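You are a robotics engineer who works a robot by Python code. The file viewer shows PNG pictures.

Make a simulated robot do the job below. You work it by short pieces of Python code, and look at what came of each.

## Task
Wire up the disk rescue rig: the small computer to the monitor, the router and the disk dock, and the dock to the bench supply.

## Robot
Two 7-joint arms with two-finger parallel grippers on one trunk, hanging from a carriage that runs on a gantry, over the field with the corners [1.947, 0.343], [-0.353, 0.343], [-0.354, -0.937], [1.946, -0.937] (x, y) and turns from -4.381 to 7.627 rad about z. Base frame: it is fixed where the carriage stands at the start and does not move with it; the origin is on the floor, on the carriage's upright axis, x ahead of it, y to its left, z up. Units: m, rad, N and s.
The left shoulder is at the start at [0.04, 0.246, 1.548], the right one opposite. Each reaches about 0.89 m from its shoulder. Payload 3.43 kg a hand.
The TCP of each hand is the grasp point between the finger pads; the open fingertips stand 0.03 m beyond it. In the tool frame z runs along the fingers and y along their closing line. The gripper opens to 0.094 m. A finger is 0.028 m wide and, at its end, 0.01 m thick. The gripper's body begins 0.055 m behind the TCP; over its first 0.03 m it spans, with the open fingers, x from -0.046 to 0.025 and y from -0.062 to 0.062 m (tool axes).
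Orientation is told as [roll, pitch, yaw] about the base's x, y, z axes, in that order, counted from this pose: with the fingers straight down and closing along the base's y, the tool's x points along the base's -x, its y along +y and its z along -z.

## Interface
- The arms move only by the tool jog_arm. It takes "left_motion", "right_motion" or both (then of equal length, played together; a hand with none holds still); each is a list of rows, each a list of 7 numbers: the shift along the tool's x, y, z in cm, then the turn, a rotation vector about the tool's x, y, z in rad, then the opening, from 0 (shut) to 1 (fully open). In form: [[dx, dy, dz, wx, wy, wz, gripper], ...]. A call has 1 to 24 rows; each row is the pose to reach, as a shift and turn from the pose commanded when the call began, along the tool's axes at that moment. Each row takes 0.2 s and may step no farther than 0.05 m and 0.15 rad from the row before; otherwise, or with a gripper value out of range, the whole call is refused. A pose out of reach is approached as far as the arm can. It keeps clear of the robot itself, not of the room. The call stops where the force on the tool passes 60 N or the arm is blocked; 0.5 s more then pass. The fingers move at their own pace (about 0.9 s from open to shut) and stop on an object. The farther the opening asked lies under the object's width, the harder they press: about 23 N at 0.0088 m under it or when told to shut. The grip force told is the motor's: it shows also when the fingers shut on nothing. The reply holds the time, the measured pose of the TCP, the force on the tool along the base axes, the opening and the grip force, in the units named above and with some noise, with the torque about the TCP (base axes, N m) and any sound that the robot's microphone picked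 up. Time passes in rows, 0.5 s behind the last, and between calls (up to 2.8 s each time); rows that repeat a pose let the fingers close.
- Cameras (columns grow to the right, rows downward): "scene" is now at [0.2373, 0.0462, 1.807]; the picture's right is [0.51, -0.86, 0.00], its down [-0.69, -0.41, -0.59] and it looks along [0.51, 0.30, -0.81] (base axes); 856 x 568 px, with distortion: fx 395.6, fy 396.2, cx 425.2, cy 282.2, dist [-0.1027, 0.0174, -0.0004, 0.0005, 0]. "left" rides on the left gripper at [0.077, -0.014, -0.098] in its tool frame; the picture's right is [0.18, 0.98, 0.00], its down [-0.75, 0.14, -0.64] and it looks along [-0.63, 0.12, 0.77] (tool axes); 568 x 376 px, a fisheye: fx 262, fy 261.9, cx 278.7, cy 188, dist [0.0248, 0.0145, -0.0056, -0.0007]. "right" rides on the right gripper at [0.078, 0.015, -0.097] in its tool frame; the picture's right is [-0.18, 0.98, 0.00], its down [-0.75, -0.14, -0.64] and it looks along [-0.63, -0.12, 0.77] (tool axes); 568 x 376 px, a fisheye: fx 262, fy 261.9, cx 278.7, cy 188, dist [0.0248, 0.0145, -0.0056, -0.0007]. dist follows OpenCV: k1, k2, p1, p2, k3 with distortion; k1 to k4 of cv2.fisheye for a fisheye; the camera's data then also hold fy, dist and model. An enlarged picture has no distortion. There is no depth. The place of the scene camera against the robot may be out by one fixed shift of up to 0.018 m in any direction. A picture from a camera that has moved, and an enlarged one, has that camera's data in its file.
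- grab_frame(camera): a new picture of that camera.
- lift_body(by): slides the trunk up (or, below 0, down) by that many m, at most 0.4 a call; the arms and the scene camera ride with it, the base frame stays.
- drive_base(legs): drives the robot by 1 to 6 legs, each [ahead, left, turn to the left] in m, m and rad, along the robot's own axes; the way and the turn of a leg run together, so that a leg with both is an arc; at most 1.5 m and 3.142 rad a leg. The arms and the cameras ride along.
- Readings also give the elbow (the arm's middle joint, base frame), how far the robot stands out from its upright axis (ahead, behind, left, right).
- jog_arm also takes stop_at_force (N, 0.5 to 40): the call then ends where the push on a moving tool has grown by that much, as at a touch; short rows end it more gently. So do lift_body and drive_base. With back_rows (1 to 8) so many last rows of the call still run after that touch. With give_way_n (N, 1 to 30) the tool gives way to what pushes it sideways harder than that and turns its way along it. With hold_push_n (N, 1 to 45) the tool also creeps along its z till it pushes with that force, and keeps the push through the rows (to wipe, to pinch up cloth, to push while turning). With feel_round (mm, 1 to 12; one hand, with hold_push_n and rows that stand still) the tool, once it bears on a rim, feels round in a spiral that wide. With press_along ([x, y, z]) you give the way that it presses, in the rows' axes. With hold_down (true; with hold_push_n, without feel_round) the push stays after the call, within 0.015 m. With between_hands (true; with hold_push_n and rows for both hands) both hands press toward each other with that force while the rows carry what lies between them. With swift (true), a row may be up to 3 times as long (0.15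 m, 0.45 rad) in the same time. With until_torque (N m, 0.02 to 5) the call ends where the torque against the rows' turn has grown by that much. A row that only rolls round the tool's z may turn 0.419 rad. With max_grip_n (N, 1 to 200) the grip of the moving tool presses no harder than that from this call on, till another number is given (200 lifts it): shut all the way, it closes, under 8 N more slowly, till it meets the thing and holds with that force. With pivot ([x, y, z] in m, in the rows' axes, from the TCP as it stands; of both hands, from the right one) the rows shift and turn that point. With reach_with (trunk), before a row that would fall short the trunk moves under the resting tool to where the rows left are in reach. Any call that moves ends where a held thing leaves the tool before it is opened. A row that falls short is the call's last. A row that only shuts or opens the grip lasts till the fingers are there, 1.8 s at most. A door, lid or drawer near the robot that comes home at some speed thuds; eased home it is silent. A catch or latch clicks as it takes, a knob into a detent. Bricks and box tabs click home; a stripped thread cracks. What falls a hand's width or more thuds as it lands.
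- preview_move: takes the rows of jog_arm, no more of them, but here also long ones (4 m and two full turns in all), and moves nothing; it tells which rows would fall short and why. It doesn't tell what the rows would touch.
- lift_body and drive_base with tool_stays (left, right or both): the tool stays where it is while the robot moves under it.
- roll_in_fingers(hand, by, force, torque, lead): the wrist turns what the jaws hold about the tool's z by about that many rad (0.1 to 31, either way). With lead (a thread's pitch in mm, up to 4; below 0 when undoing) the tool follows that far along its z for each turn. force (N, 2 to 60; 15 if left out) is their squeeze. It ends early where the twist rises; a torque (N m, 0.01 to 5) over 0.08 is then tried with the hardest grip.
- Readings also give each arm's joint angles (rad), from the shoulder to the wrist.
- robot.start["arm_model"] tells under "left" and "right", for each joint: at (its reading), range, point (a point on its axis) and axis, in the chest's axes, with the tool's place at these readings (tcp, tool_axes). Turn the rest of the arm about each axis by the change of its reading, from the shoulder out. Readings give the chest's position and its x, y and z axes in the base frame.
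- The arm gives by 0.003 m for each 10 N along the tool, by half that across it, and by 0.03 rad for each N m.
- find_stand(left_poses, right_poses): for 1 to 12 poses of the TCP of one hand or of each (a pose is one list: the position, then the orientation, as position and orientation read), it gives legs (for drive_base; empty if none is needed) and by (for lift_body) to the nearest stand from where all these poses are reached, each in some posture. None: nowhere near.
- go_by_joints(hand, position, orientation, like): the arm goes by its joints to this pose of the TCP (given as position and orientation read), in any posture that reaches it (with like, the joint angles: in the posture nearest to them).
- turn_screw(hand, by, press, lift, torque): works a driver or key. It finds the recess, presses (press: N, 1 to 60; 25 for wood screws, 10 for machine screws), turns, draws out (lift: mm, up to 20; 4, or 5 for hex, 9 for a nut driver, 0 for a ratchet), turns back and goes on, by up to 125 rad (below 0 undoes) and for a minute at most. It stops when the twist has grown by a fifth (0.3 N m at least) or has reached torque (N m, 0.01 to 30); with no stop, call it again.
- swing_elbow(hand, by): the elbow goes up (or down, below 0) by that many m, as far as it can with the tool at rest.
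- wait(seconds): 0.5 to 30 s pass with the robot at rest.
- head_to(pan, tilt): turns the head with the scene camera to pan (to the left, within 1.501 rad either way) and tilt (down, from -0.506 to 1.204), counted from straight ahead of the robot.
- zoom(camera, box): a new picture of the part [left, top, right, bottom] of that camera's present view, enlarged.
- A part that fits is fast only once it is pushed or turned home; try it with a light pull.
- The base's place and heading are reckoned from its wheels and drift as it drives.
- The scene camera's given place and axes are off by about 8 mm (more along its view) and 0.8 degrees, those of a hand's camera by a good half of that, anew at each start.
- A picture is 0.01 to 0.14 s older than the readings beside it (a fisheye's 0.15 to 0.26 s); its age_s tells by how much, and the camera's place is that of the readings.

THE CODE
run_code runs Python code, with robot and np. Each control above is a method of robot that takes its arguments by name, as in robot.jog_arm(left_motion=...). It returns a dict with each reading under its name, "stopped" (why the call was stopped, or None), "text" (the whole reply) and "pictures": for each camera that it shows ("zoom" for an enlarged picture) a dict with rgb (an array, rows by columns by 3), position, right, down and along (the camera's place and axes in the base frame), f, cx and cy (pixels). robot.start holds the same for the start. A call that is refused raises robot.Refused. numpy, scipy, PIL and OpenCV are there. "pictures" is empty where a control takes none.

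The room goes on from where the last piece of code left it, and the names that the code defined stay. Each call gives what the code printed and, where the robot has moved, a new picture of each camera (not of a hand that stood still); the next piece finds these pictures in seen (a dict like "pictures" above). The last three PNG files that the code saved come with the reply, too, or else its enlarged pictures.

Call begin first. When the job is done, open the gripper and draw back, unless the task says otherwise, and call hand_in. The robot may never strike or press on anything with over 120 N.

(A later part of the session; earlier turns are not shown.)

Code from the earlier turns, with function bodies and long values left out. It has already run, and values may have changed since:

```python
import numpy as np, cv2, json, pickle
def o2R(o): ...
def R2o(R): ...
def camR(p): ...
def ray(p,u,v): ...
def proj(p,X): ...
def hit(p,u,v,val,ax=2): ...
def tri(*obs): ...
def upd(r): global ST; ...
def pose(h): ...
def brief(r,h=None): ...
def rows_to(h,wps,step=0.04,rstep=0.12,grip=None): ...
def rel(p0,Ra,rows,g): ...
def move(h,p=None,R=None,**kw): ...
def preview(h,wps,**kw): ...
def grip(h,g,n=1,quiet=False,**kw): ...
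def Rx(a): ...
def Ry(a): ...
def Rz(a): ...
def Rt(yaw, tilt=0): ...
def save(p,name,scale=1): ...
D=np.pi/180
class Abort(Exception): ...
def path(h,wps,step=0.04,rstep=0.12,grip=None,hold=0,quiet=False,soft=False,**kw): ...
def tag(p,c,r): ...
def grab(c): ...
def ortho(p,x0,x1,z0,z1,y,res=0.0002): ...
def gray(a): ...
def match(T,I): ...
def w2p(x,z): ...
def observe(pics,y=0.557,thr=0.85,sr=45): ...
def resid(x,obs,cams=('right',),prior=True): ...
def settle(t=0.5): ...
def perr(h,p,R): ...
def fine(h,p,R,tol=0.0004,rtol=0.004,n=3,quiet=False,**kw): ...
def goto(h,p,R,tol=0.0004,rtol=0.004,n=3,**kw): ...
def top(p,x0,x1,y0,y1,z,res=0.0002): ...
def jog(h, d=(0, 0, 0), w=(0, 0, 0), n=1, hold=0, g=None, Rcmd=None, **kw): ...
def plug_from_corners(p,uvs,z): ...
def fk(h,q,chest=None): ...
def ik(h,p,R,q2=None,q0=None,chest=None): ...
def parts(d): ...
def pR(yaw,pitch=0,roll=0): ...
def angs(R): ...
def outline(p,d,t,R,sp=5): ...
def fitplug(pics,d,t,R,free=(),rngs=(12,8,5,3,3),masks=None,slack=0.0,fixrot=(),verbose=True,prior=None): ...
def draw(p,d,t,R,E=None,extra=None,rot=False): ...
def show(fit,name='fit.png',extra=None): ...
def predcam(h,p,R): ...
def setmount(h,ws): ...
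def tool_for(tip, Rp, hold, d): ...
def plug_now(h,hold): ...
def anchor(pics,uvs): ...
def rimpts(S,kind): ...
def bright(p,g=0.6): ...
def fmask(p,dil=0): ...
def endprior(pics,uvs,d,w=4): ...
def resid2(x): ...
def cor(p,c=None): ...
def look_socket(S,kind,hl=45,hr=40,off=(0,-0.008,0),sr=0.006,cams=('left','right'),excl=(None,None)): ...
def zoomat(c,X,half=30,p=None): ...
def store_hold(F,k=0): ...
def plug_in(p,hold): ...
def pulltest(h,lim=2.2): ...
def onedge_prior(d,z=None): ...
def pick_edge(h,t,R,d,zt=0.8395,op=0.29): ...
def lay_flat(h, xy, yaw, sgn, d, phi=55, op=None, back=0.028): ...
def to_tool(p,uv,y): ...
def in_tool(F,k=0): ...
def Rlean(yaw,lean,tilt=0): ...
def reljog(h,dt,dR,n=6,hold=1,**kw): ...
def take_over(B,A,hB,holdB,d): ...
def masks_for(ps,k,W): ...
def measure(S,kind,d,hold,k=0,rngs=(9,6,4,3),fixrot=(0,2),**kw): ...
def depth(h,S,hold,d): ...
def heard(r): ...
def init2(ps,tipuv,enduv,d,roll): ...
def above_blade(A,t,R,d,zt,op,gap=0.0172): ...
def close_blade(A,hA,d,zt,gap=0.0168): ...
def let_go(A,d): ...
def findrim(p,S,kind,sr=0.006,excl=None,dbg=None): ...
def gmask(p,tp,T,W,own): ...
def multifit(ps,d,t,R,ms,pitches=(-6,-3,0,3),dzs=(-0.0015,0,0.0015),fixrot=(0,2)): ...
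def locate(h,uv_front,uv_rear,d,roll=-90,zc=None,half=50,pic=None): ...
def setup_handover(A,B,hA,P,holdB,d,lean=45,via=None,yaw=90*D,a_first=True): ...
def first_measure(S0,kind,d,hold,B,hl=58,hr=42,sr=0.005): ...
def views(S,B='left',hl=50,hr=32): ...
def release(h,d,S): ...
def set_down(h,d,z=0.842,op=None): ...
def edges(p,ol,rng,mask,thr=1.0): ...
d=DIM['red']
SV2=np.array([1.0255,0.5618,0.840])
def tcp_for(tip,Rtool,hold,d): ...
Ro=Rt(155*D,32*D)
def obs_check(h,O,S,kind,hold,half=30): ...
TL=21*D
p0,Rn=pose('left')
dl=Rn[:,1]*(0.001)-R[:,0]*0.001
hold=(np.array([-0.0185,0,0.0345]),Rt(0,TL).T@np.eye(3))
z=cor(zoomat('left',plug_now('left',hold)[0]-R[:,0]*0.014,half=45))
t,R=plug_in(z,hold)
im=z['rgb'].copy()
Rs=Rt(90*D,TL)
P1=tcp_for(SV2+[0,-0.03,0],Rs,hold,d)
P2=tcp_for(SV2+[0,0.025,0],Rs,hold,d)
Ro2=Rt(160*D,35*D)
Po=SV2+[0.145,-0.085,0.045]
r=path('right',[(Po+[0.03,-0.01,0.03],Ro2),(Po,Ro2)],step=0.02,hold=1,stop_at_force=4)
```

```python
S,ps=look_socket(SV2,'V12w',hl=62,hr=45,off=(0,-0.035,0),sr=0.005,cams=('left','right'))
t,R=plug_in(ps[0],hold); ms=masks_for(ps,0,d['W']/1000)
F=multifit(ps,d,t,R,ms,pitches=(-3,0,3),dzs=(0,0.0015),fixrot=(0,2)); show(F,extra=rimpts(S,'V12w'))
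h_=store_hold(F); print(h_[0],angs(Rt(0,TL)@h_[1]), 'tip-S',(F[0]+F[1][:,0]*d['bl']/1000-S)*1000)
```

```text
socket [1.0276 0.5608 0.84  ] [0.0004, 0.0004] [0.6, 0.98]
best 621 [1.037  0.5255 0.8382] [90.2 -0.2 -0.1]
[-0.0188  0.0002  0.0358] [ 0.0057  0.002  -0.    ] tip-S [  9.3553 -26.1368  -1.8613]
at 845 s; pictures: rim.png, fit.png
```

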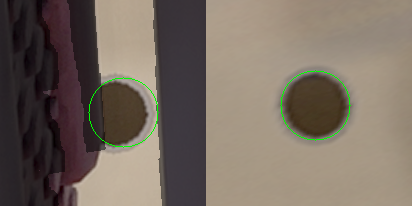

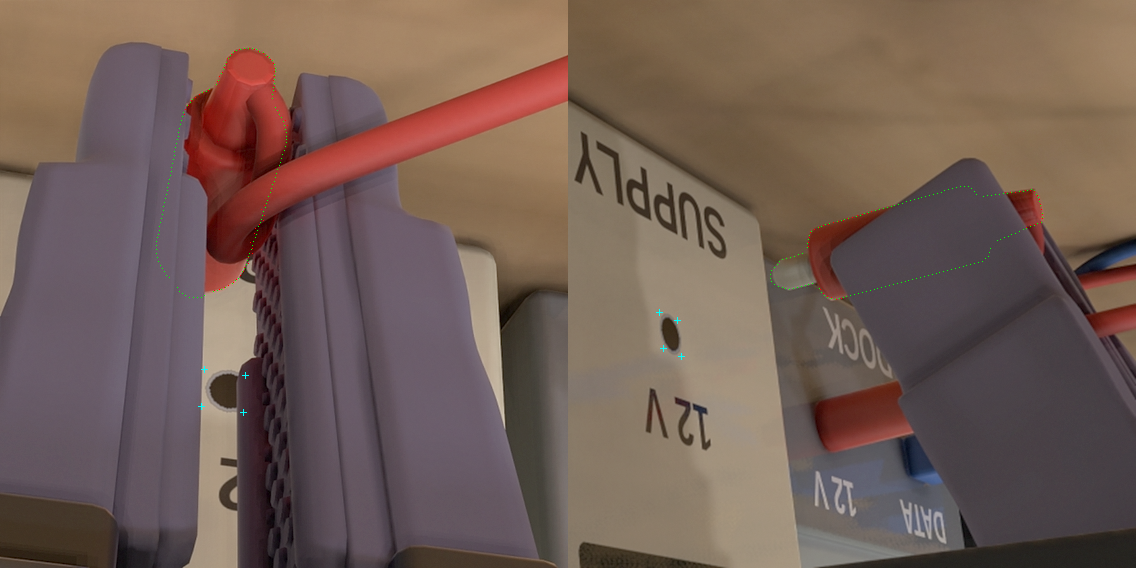

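```python
hold=h_; S2=S+[-0.0007,0.0003,0]
off=F[0]+F[1][:,0]*d['bl']/1000-S2
r=jog('left',np.array([0,-0.007,0])-off,n=6,hold=2,stop_at_force=4); brief(r,'left'); settle()
off,F=obs_check('left','right',S2,'V12w',hold)
save(zoomat('scene',S2+[0,0,0.08],half=45),'s.png')
```

```text
left p [1.0274, 0.5142, 0.8672] o [-0.004, -0.365, 1.574] F [-0.7, 0.8, -0.3] T [-0.02, 0.04, -0.02] w 0.0117 gf 22.9
 t 846.9 stopped: None ["left joints allow a turn about the tool's z of: [6.109, -0.349]", 'stops so far: 1']
rim 0.97 obs shift [-0.07 -0.23 -0.15] tip-S model [ 1.19 -7.06  0.28] [90.2 -0.1 -0.1]
fit t [1.0277 0.5452 0.839 ] yaw/pitch/roll [90.2 -0.1 -0.1] n [43, 55] med|e| 0.37 {} 
tip-S refit [ 0.74 -6.73 -1.01]
at 847 s; pictures: scene, left, o.png, s.png
```

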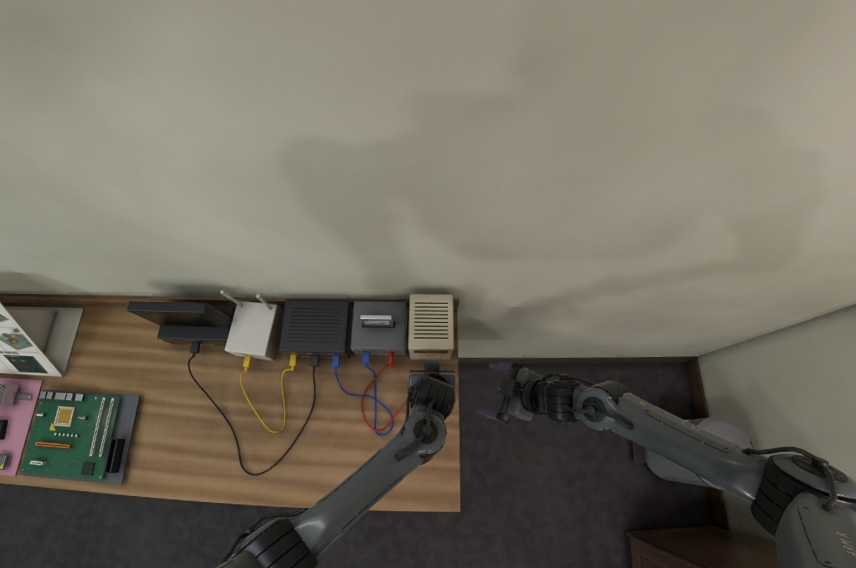

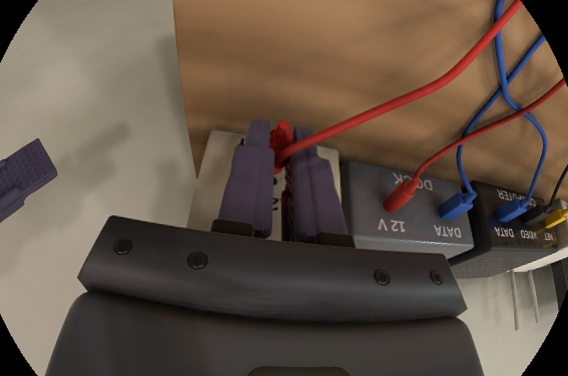

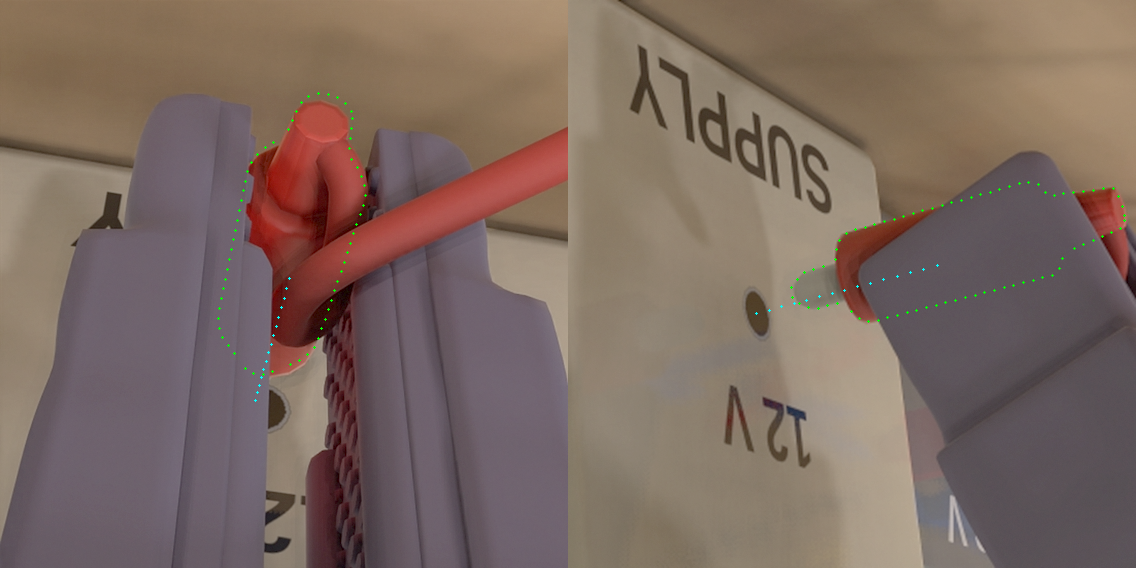

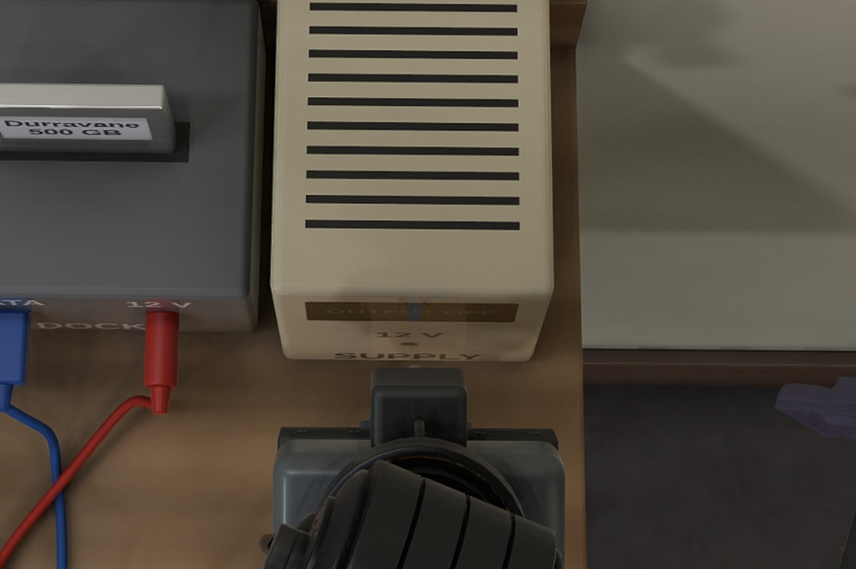

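```python
def colmask(p):
    I=p['rgb'].astype(np.float32)+1; r_,g_,b_=I[...,0],I[...,1],I[...,2]
    m=((b_>g_*1.06)&(r_>g_*1.02)&(g_<110))|(r_>g_*1.7)
    m=cv2.morphologyEx(m.astype(np.uint8),cv2.MORPH_OPEN,np.ones((7,7),np.uint8))
    return cv2.dilate(m,np.ones((5,5),np.uint8))>0
def meas2(S,kind,hold,hl=50,hr=30):
    ps=[cor(zoomat(c,S+[0,-0.02,0],half=h)) for c,h in (('left',hl),('right',hr))]; dbg=[]
    uv=[findrim(p,S,kind,sr=0.004,dbg=dbg,excl=colmask(p)) for p in ps]
    S_,e,ps=anchor(ps,[u[0] for u in uv]); print('socket',S_,e,[round(u[1],2) for u in uv])
    save(cv2.resize(np.hstack(dbg),None,fx=2.5,fy=2.5),'rim.png')
    t,R=plug_in(ps[0],hold); print('model',np.round((t+R[:,0]*d['bl']/1000-S_)*1000,2))
    # slide the plug along the holder's line of sight only
    ms=masks_for(ps,0,d['W']/1000)
    F=fitplug(ps,d,t,R,fixrot=(0,1,2),rngs=(6,4,3,3),masks=ms); t,R=F[:2]; off=t+R[:,0]*d['bl']/1000-S_; print('refit',np.round(off*1000,2))
    ims=[]
    for p in ps:
        im=bright(p).copy()
        for k,i,j,a,uv_,n in outline(p,d,t,R)[0][::2]: cv2.circle(im,(int(uv_[0]),int(uv_[1])),1,(0,255,0),-1)
        for uv_ in proj(p,np.array([S_+[0,-s_,0] for s_ in np.arange(0,0.03,0.002)])): cv2.circle(im,(int(uv_[0]),int(uv_[1])),1,(0,255,255),-1)
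        ims.append(im)
    save(np.hstack(ims),'o.png'); return S_,off,F
S,off,F=meas2(S2,'V12w',hold)
```

```text
socket [1.0258 0.5621 0.84  ] [0.0003, 0.0003] [0.97, 0.97]
model [ 2.31 -8.19  0.06]
fit t [1.0281 0.5454 0.8395] yaw/pitch/roll [90.2 -0.1 -0.1] n [63, 52] med|e| 0.42 {} 
refit [ 2.24 -7.52 -0.51]
at 847 s; pictures: rim.png, o.png
```

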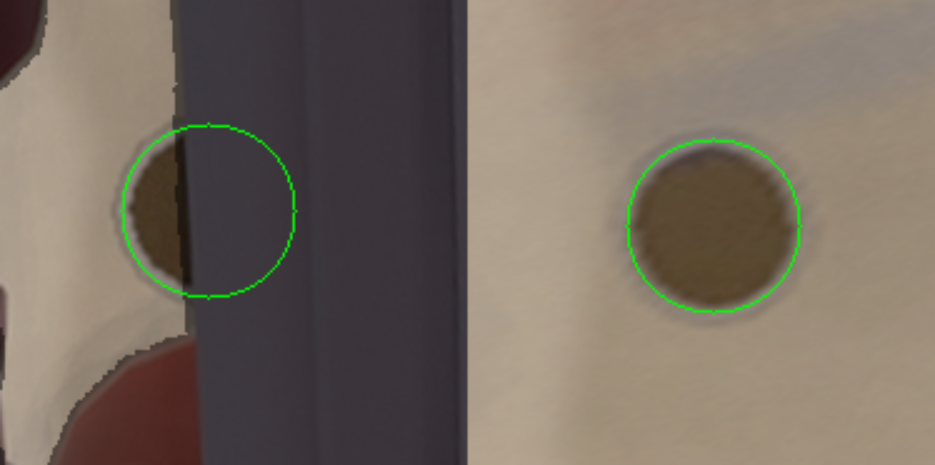

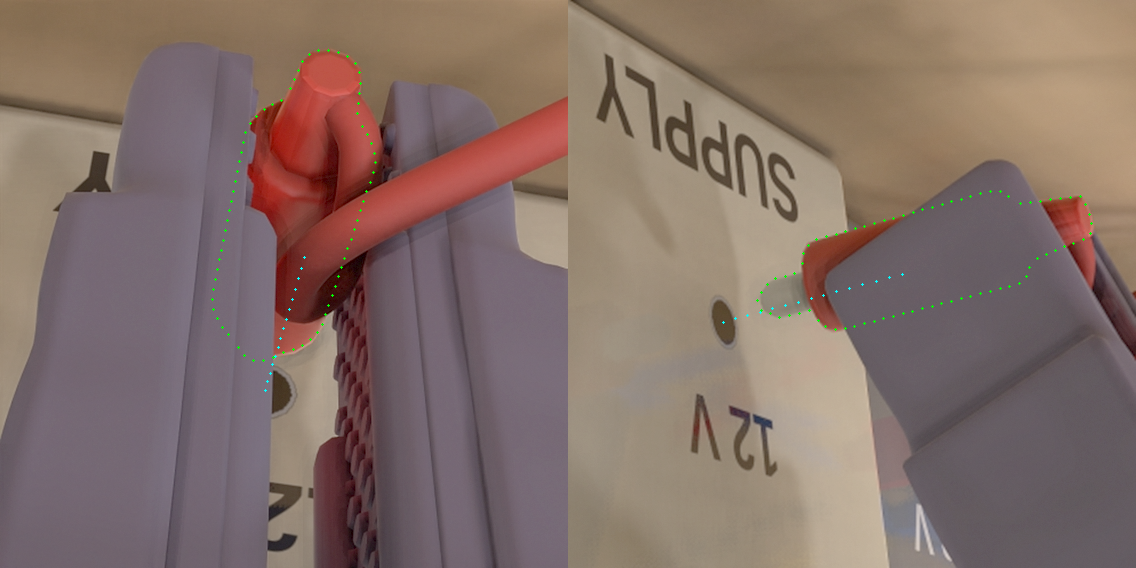

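```python
S2=S.copy()
r=jog('left',(-0.0022,0.003,0.0006),n=3,hold=2); brief(r,'left'); settle()
S,off,F=meas2(S2,'V12w',hold)
```

```text
left p [1.0256, 0.5174, 0.8667] o [-0.004, -0.365, 1.574] F [0.2, -0.9, 0.3] T [0.01, 0.0, 0.03] w 0.0117 gf 22.9
 t 848.5 stopped: None ["left joints allow a turn about the tool's z of: [6.109, -0.349]", 'stops so far: 1']
socket [1.0228 0.5628 0.8374] [0.0015, 0.0015] [0.57, 0.97]
model [ 2.48 -5.12  4.16]
fit t [1.0254 0.5476 0.8424] yaw/pitch/roll [90.1 -0.1 -0.1] n [61, 29] med|e| 0.52 {} 
refit [ 2.57 -5.95  4.94]
at 849 s; pictures: scene, left, rim.png, o.png
```

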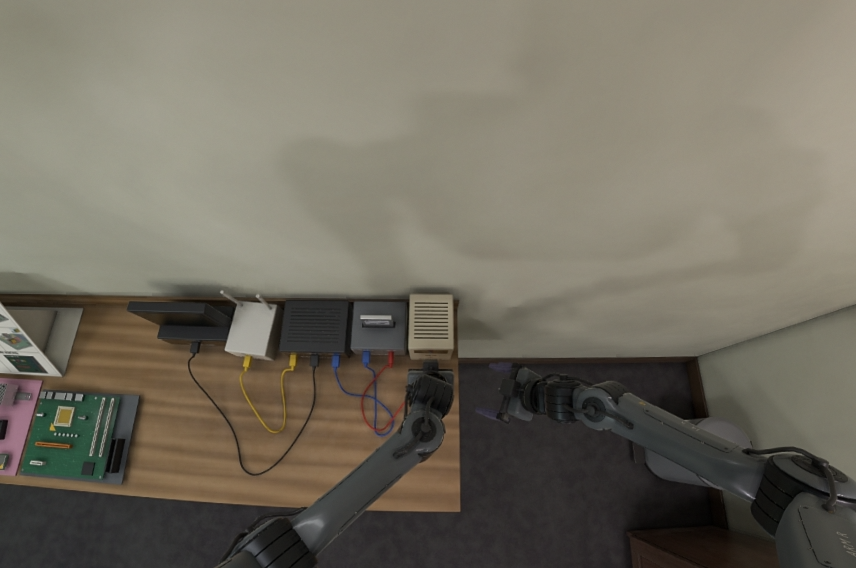

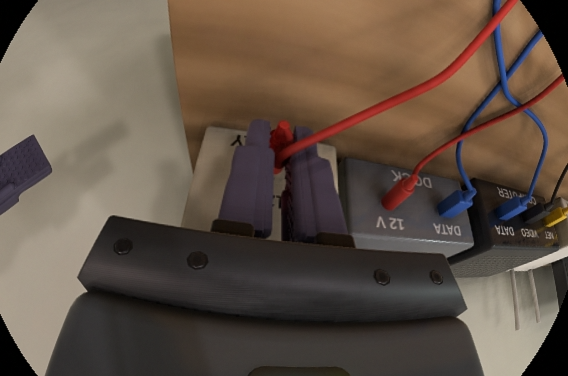

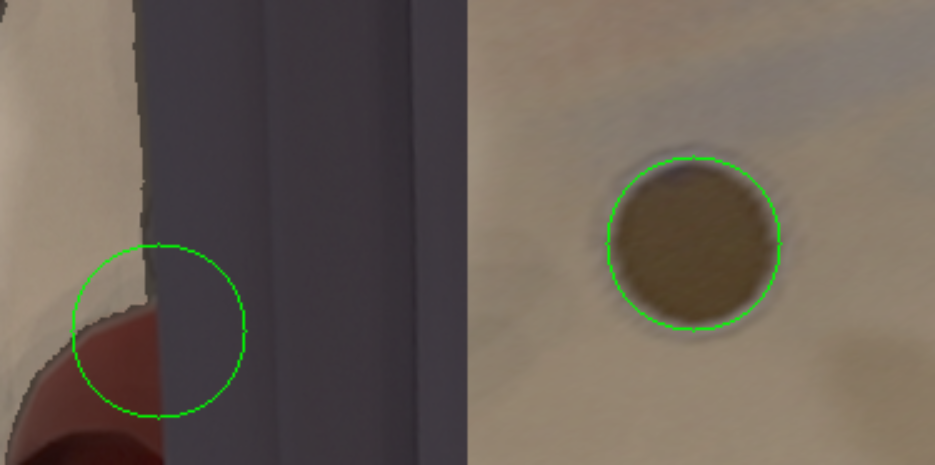

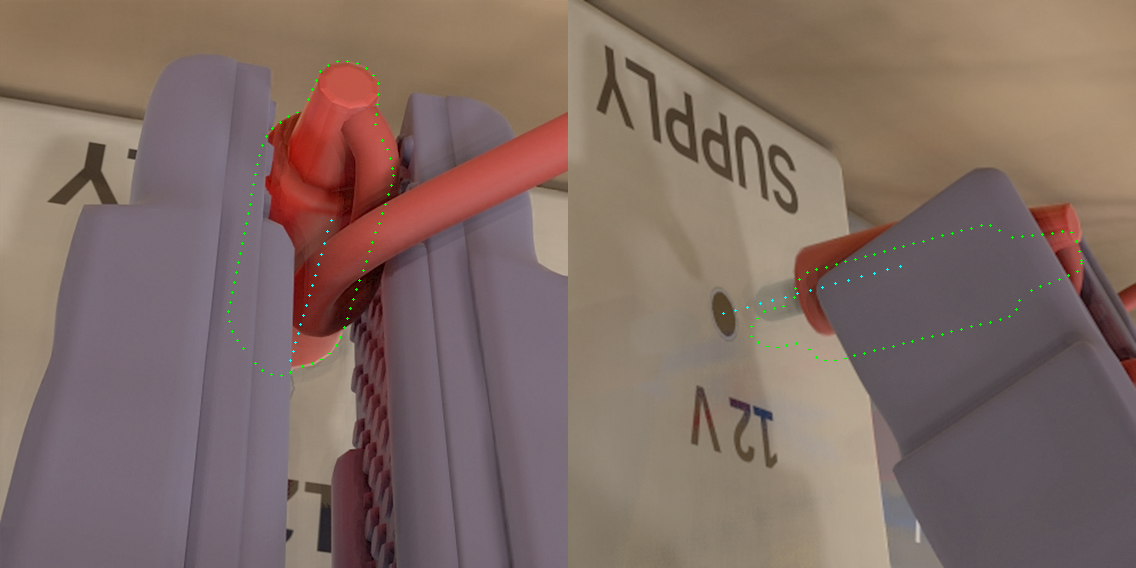

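```python
off,F=obs_check('left','right',S2,'V12w',hold)
```

```text
rim 0.97 obs shift [-0.01  0.17  0.29] tip-S model [-0.51 -5.26  0.34] [90.1 -0.1 -0.1]
fit t [1.0253 0.5481 0.8401] yaw/pitch/roll [90.1 -0.1 -0.1] n [55, 52] med|e| 0.44 {} 
tip-S refit [-0.52 -4.83  0.09]
at 849 s; pictures: o.png
```

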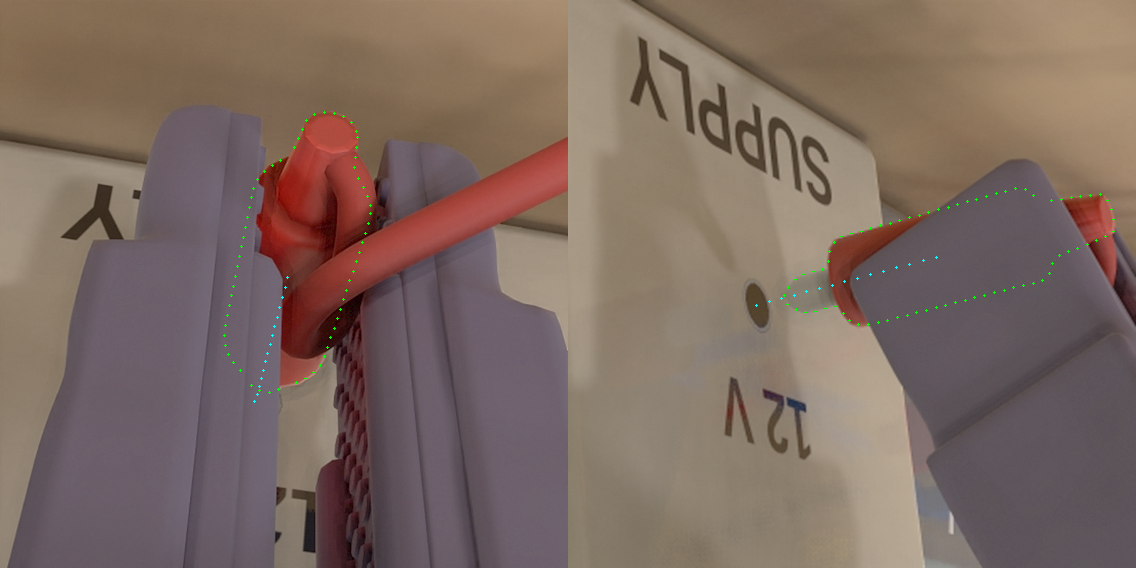

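```python
r=jog('left',(0.0004,0.003,0),n=3,hold=1); brief(r,'left')
r=jog('left',(0,0.014,0),n=20,stop_at_force=7); brief(r,'left'); print(heard(r))
r=settle(); brief(r,'left'); depth('left',S2,hold,d); views(S2,'left',hl=50,hr=28)
save(zoomat('scene',S2+[0,0,0.08],half=45),'s.png')
```

```text
left p [1.0246, 0.5189, 0.8641] o [-0.004, -0.365, 1.574] F [-0.7, -0.5, 0.7] T [-0.01, -0.01, 0.01] w 0.0117 gf 22.8
 t 849.9 stopped: None ["left joints allow a turn about the tool's z of: [5.934, -0.349]", 'stops so far: 1']
left p [1.0266, 0.5256, 0.8661] o [0.006, -0.368, 1.568] F [0.4, -1.6, 0.9] T [-0.05, -0.04, 0.02] w 0.0117 gf 23.3
 t 853.4 stopped: stopped in row 15 (left hand): the force on the tool changed by as much as was asked; the commanded pose now lies on the row's line, as far along as the tool got ["left joints allow a turn about the tool's z of: [5.934, -0.175]", 'stops so far: 1', "stopped in row 15 (left hand): the force on the tool changed by as much as was asked; the commanded pose now lies on the row's line, as far along as the tool got"]
[]
left p [1.0266, 0.5257, 0.8662] o [0.005, -0.366, 1.568] F [0.0, -1.0, -3.3] T [-0.08, -0.01, 0.01] w 0.0117 gf 23.1
 t 853.9 stopped: None ['stops so far: 1']
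front face - S [ 0.5 -6.  -0.5] tip depth 3.2
at 854 s; pictures: scene, left, b.png, s.png
```

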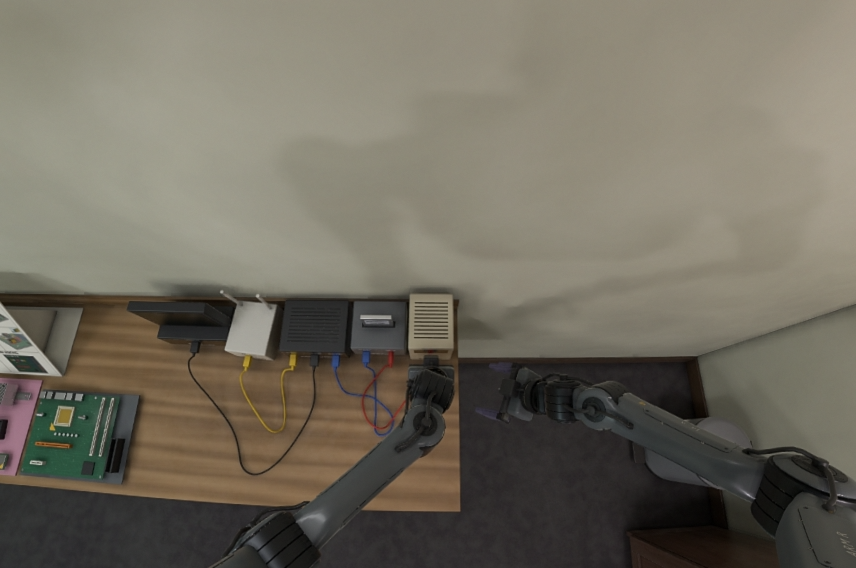

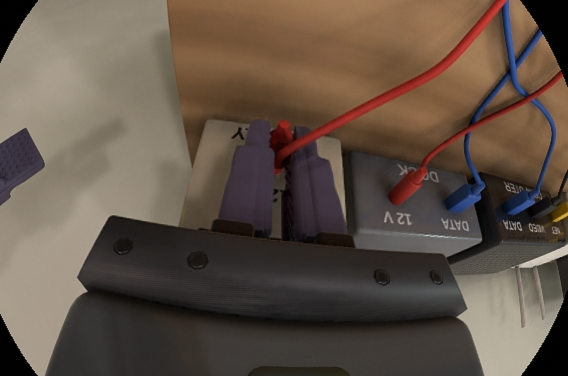

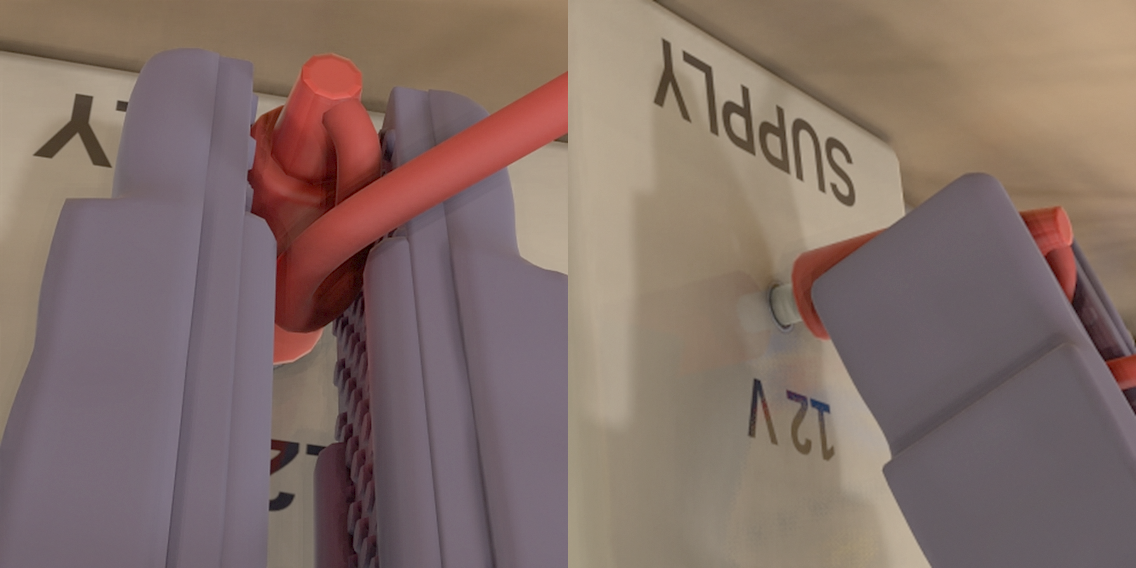

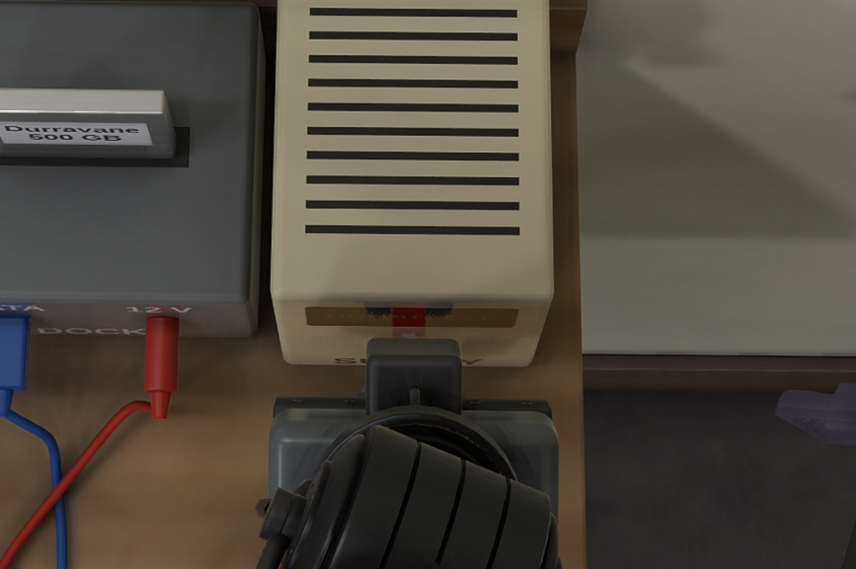

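```python
r=jog('left',(0,0.017,0),n=17,stop_at_force=21); brief(r,'left'); print(heard(r))
r=settle(); brief(r,'left'); depth('left',S2,hold,d); views(S2,'left',hl=50,hr=28)
save(zoomat('scene',S2+[0,0,0.08],half=45),'s.png')
```

```text
left p [1.0259, 0.5324, 0.8666] o [0.008, -0.349, 1.567] F [-1.9, -18.0, 7.0] T [-0.39, 0.05, 0.09] w 0.0118 gf 22.9
 t 857.4 stopped: None ["left joints allow a turn about the tool's z of: [5.934, -0.175]", 'heard: snap', 'stops so far: 1']
['heard: snap']
left p [1.0259, 0.5325, 0.8666] o [0.009, -0.348, 1.567] F [-0.7, -19.4, 6.3] T [-0.42, 0.02, 0.06] w 0.0118 gf 23.3
 t 857.9 stopped: None ['stops so far: 1']
front face - S [-0.4  0.3 -0.6] tip depth 9.5
at 858 s; pictures: scene, left, b.png, s.png
```

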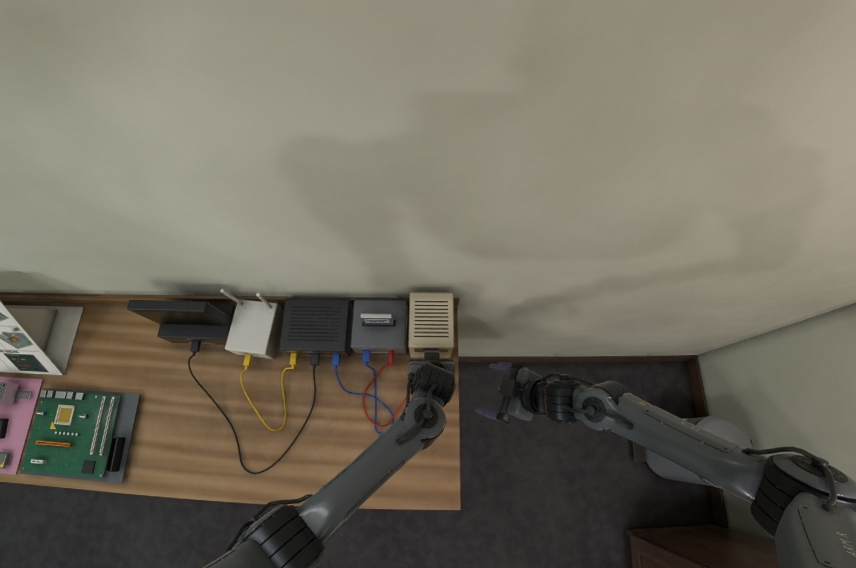

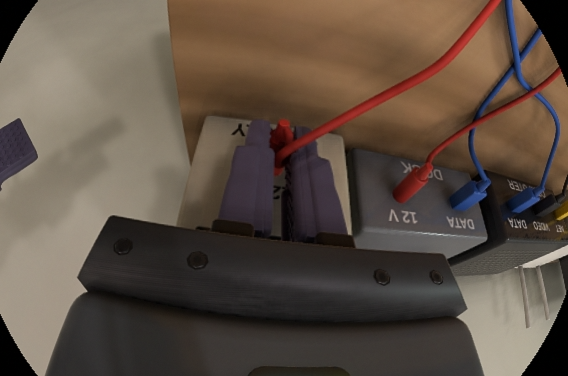

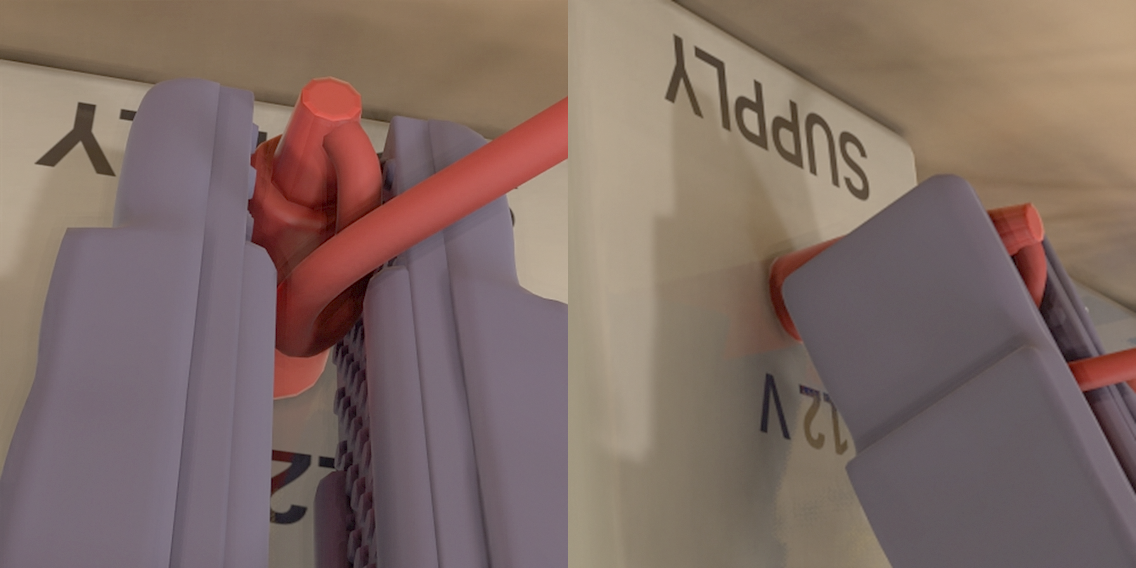

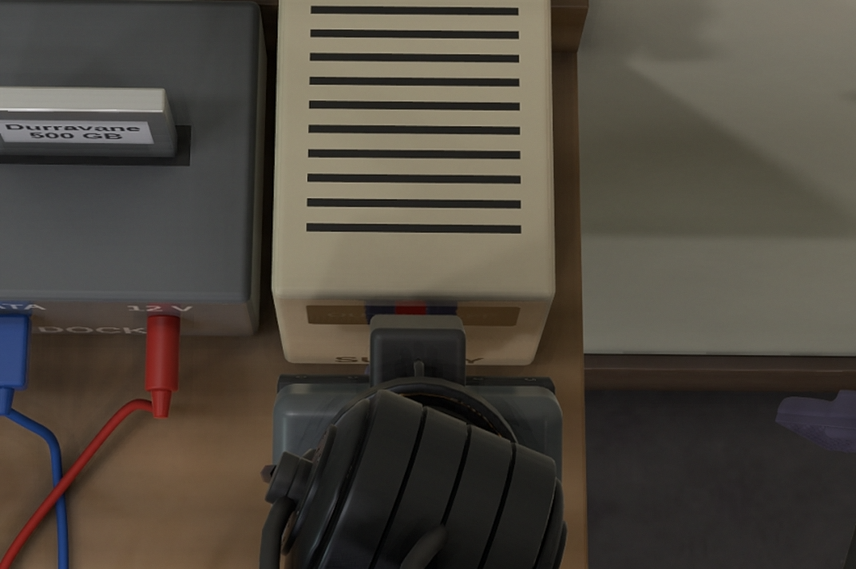

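```python
pulltest('left')
grip('left',(d['W']+12)/94,n=3)
settle(); views(S2,'left',hl=50,hr=32)
```

```text
pull [1.0259, 0.5322, 0.8662] [-0.8, -6.4, -1.0] []
  pull [1.0256, 0.5319, 0.8664] [1.0, 0.2, -3.5] []
  pull [1.0255, 0.5319, 0.8666] [1.3, 3.1, -4.1] []
left p [1.0254, 0.5319, 0.8666] o [0.003, -0.367, 1.566] F [2.3, 0.3, -0.6] T [0.01, -0.02, -0.03] w 0.0117 gf 23.0
 t 862.6 stopped: None ["left joints allow a turn about the tool's z of: [5.934, -0.175]", 'stops so far: 1']
left p [1.0261, 0.5314, 0.8664] o [0.003, -0.367, 1.566] F [0.7, -0.3, 0.9] T [0.0, -0.03, 0.03] w 0.0248 gf 0.0
 t 863.8 stopped: None ["left joints allow a turn about the tool's z of: [5.934, -0.175]", 'stops so far: 1']
at 864 s; pictures: scene, right, left, b.png
```

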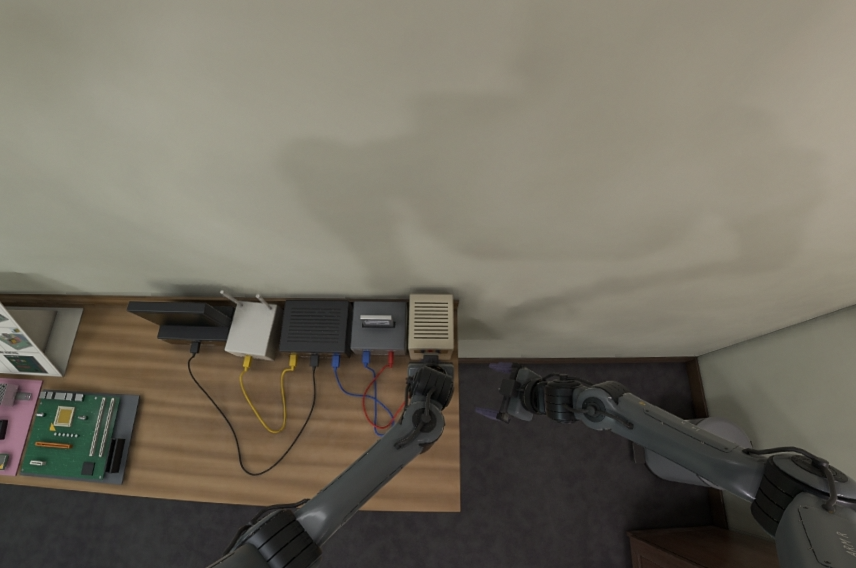

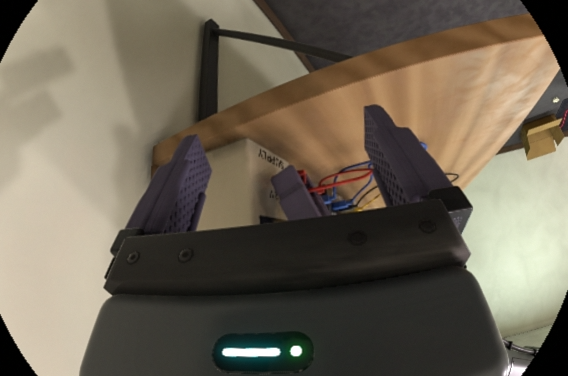

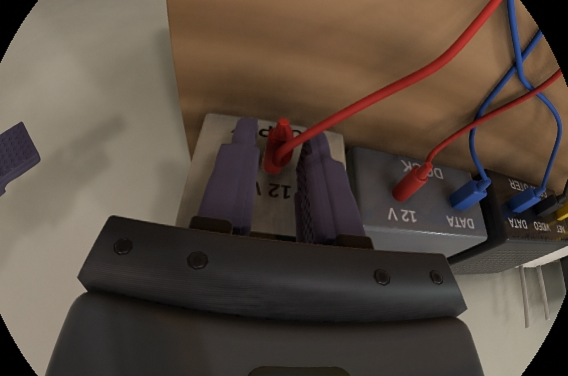

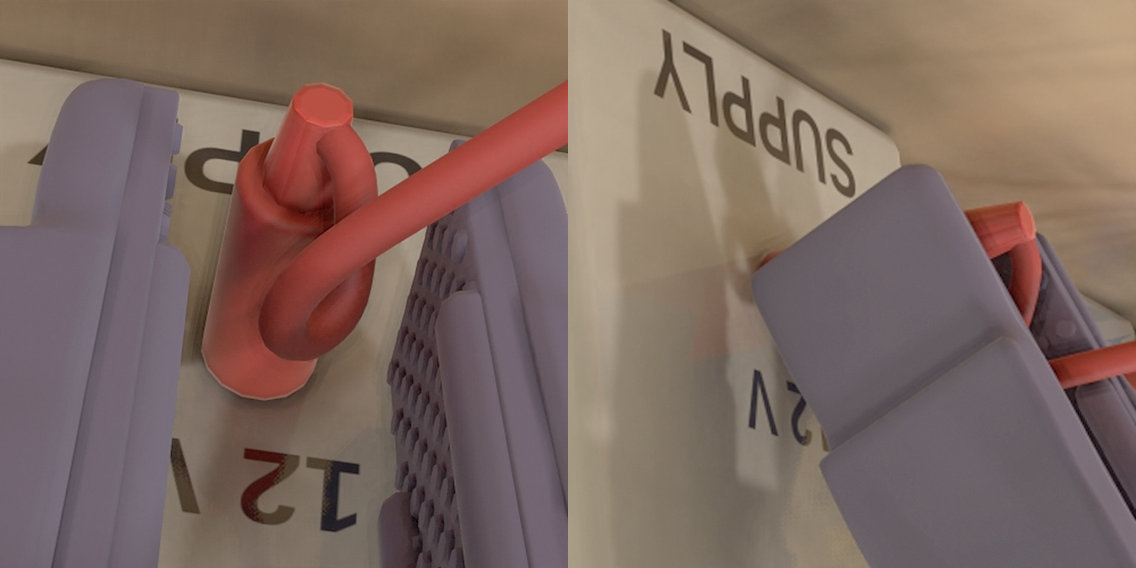

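```python
r=jog('left',(0,-0.012,0.07),n=10,hold=1,stop_at_force=2.5); brief(r,'left')
settle(1.0); views(S2,'left',hl=50,hr=32)
```

```text
left p [1.0256, 0.5204, 0.9365] o [0.0, -0.369, 1.57] F [-0.8, 0.3, -0.7] T [0.01, 0.03, -0.01] w 0.0248 gf 0.1
 t 867.6 stopped: None ["left joints allow a turn about the tool's z of: [6.283, -0.524]", 'stops so far: 1']
at 869 s; pictures: scene, left, b.png
```

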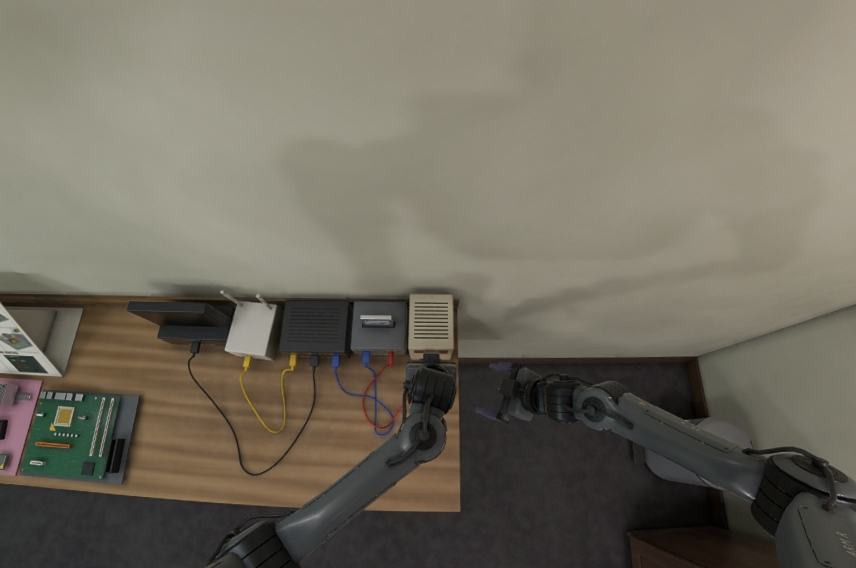

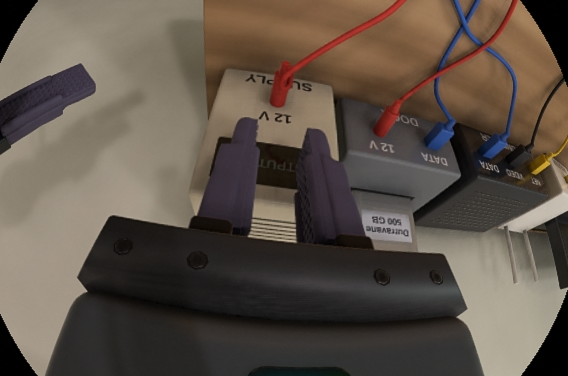

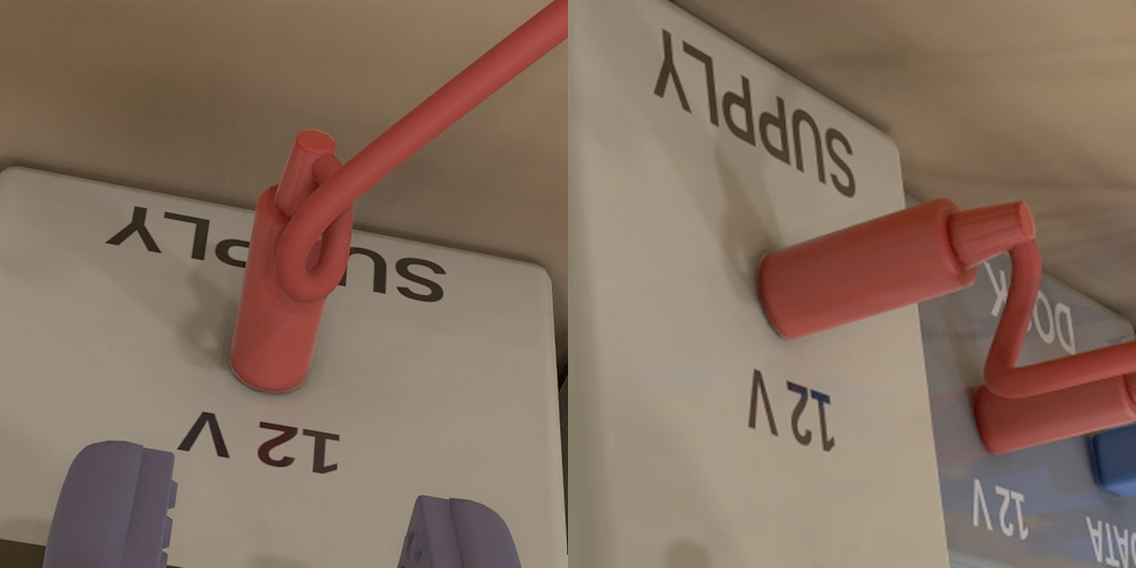

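```python
r=path('left',[([1.02,0.47,0.98],Rt(90*D,15*D)),([0.92,0.46,0.98],Rt(90*D,10*D))],step=0.03,grip=1.0,hold=1)
r=move('right',[1.20,0.44,1.0],Rt(120*D,15*D),step=0.03)
r=upd(robot.drive_base(legs=[[0,0.33,0]])); brief(r); print(r['robot x, y, heading'])
settle()
```

```text
left p [0.9203, 0.461, 0.9779] o [-0.002, -0.18, 1.574] F [0.3, -0.1, 0.3] T [0.01, -0.01, 0.0] w 0.0941 gf 0.1
 t 870.5 stopped: None ["left joints allow a turn about the tool's z of: [6.109, -1.396]", 'stops so far: 1']
right p [1.1999, 0.44, 1.0005] o [-0.002, -0.263, 2.091] F [0.5, 0.0, -0.5] T [0.02, 0.0, 0.03] w 0.094 gf 0.1
 t 872.3 stopped: None ["right joints allow a turn about the tool's z of: [3.491, -5.061]", 'stops so far: 1']
left p [0.5848, 0.4571, 0.9798] o [0.0, -0.18, 1.574] F [-0.6, 0.5, -0.2] T [0.02, -0.01, 0.02] w 0.0941 gf 0.0
right p [0.8646, 0.4348, 1.0] o [-0.003, -0.26, 2.091] F [-0.1, -0.4, -0.2] T [-0.04, 0.02, 0.03] w 0.094 gf 0.0
 t 874.7 stopped: None ['stops so far: 1']
[0.6769, 0.1451, 1.582]
at 875 s; pictures: scene, right, left
```

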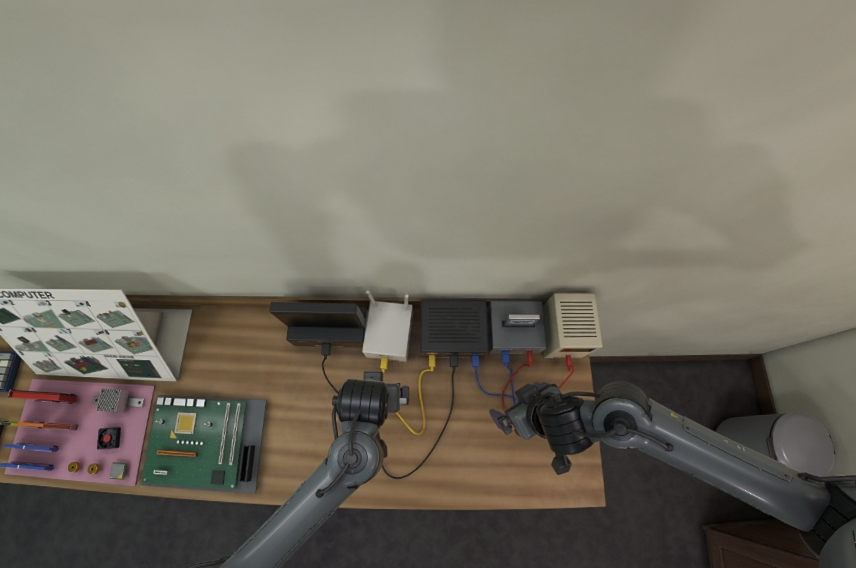

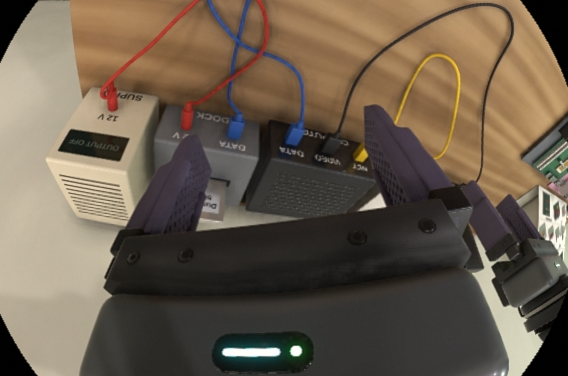

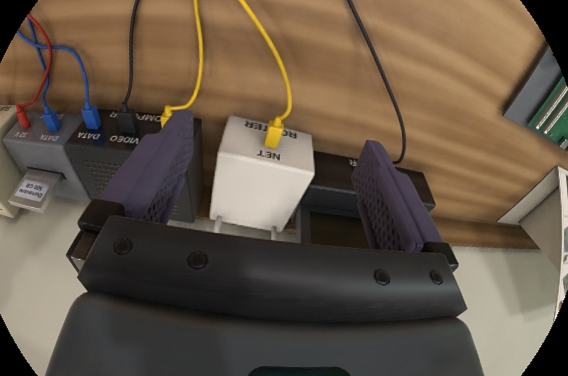

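```python
r=move('left',[0.56,0.44,0.96],Rt(100*D,15*D),step=0.03,hold=1); settle()
pl={'mon':(0.436,0.585,0.84),'rout':(0.581,0.555,0.84),'net':(0.693,0.561,0.84),'vid':(0.746,0.561,0.84),'data':(0.798,0.561,0.84),'dock':(0.871,0.571,0.84),'d12':(0.9305,0.571,0.84),'sup':(1.0255,0.562,0.84)}
p=grab('scene')
a=zoomat('scene',np.array([0.51,0.56,0.84]),half=42,p=p); save(bright(a,0.55),'a.png')
b=zoomat('scene',np.array([0.745,0.55,0.84]),half=35,p=p); save(bright(b,0.55),'b.png')
c=zoomat('scene',np.array([0.95,0.55,0.84]),half=40,p=p); save(bright(c,0.55),'c.png')
```

```text
left p [0.5613, 0.4391, 0.9598] o [0.0, -0.26, 1.748] F [-0.4, -0.1, 0.1] T [-0.01, -0.01, 0.02] w 0.0941 gf 0.1
 t 876.4 stopped: None ["left joints allow a turn about the tool's z of: [6.283, -1.047]", 'stops so far: 1']
at 877 s; pictures: scene, left, a.png, b.png, c.png
```

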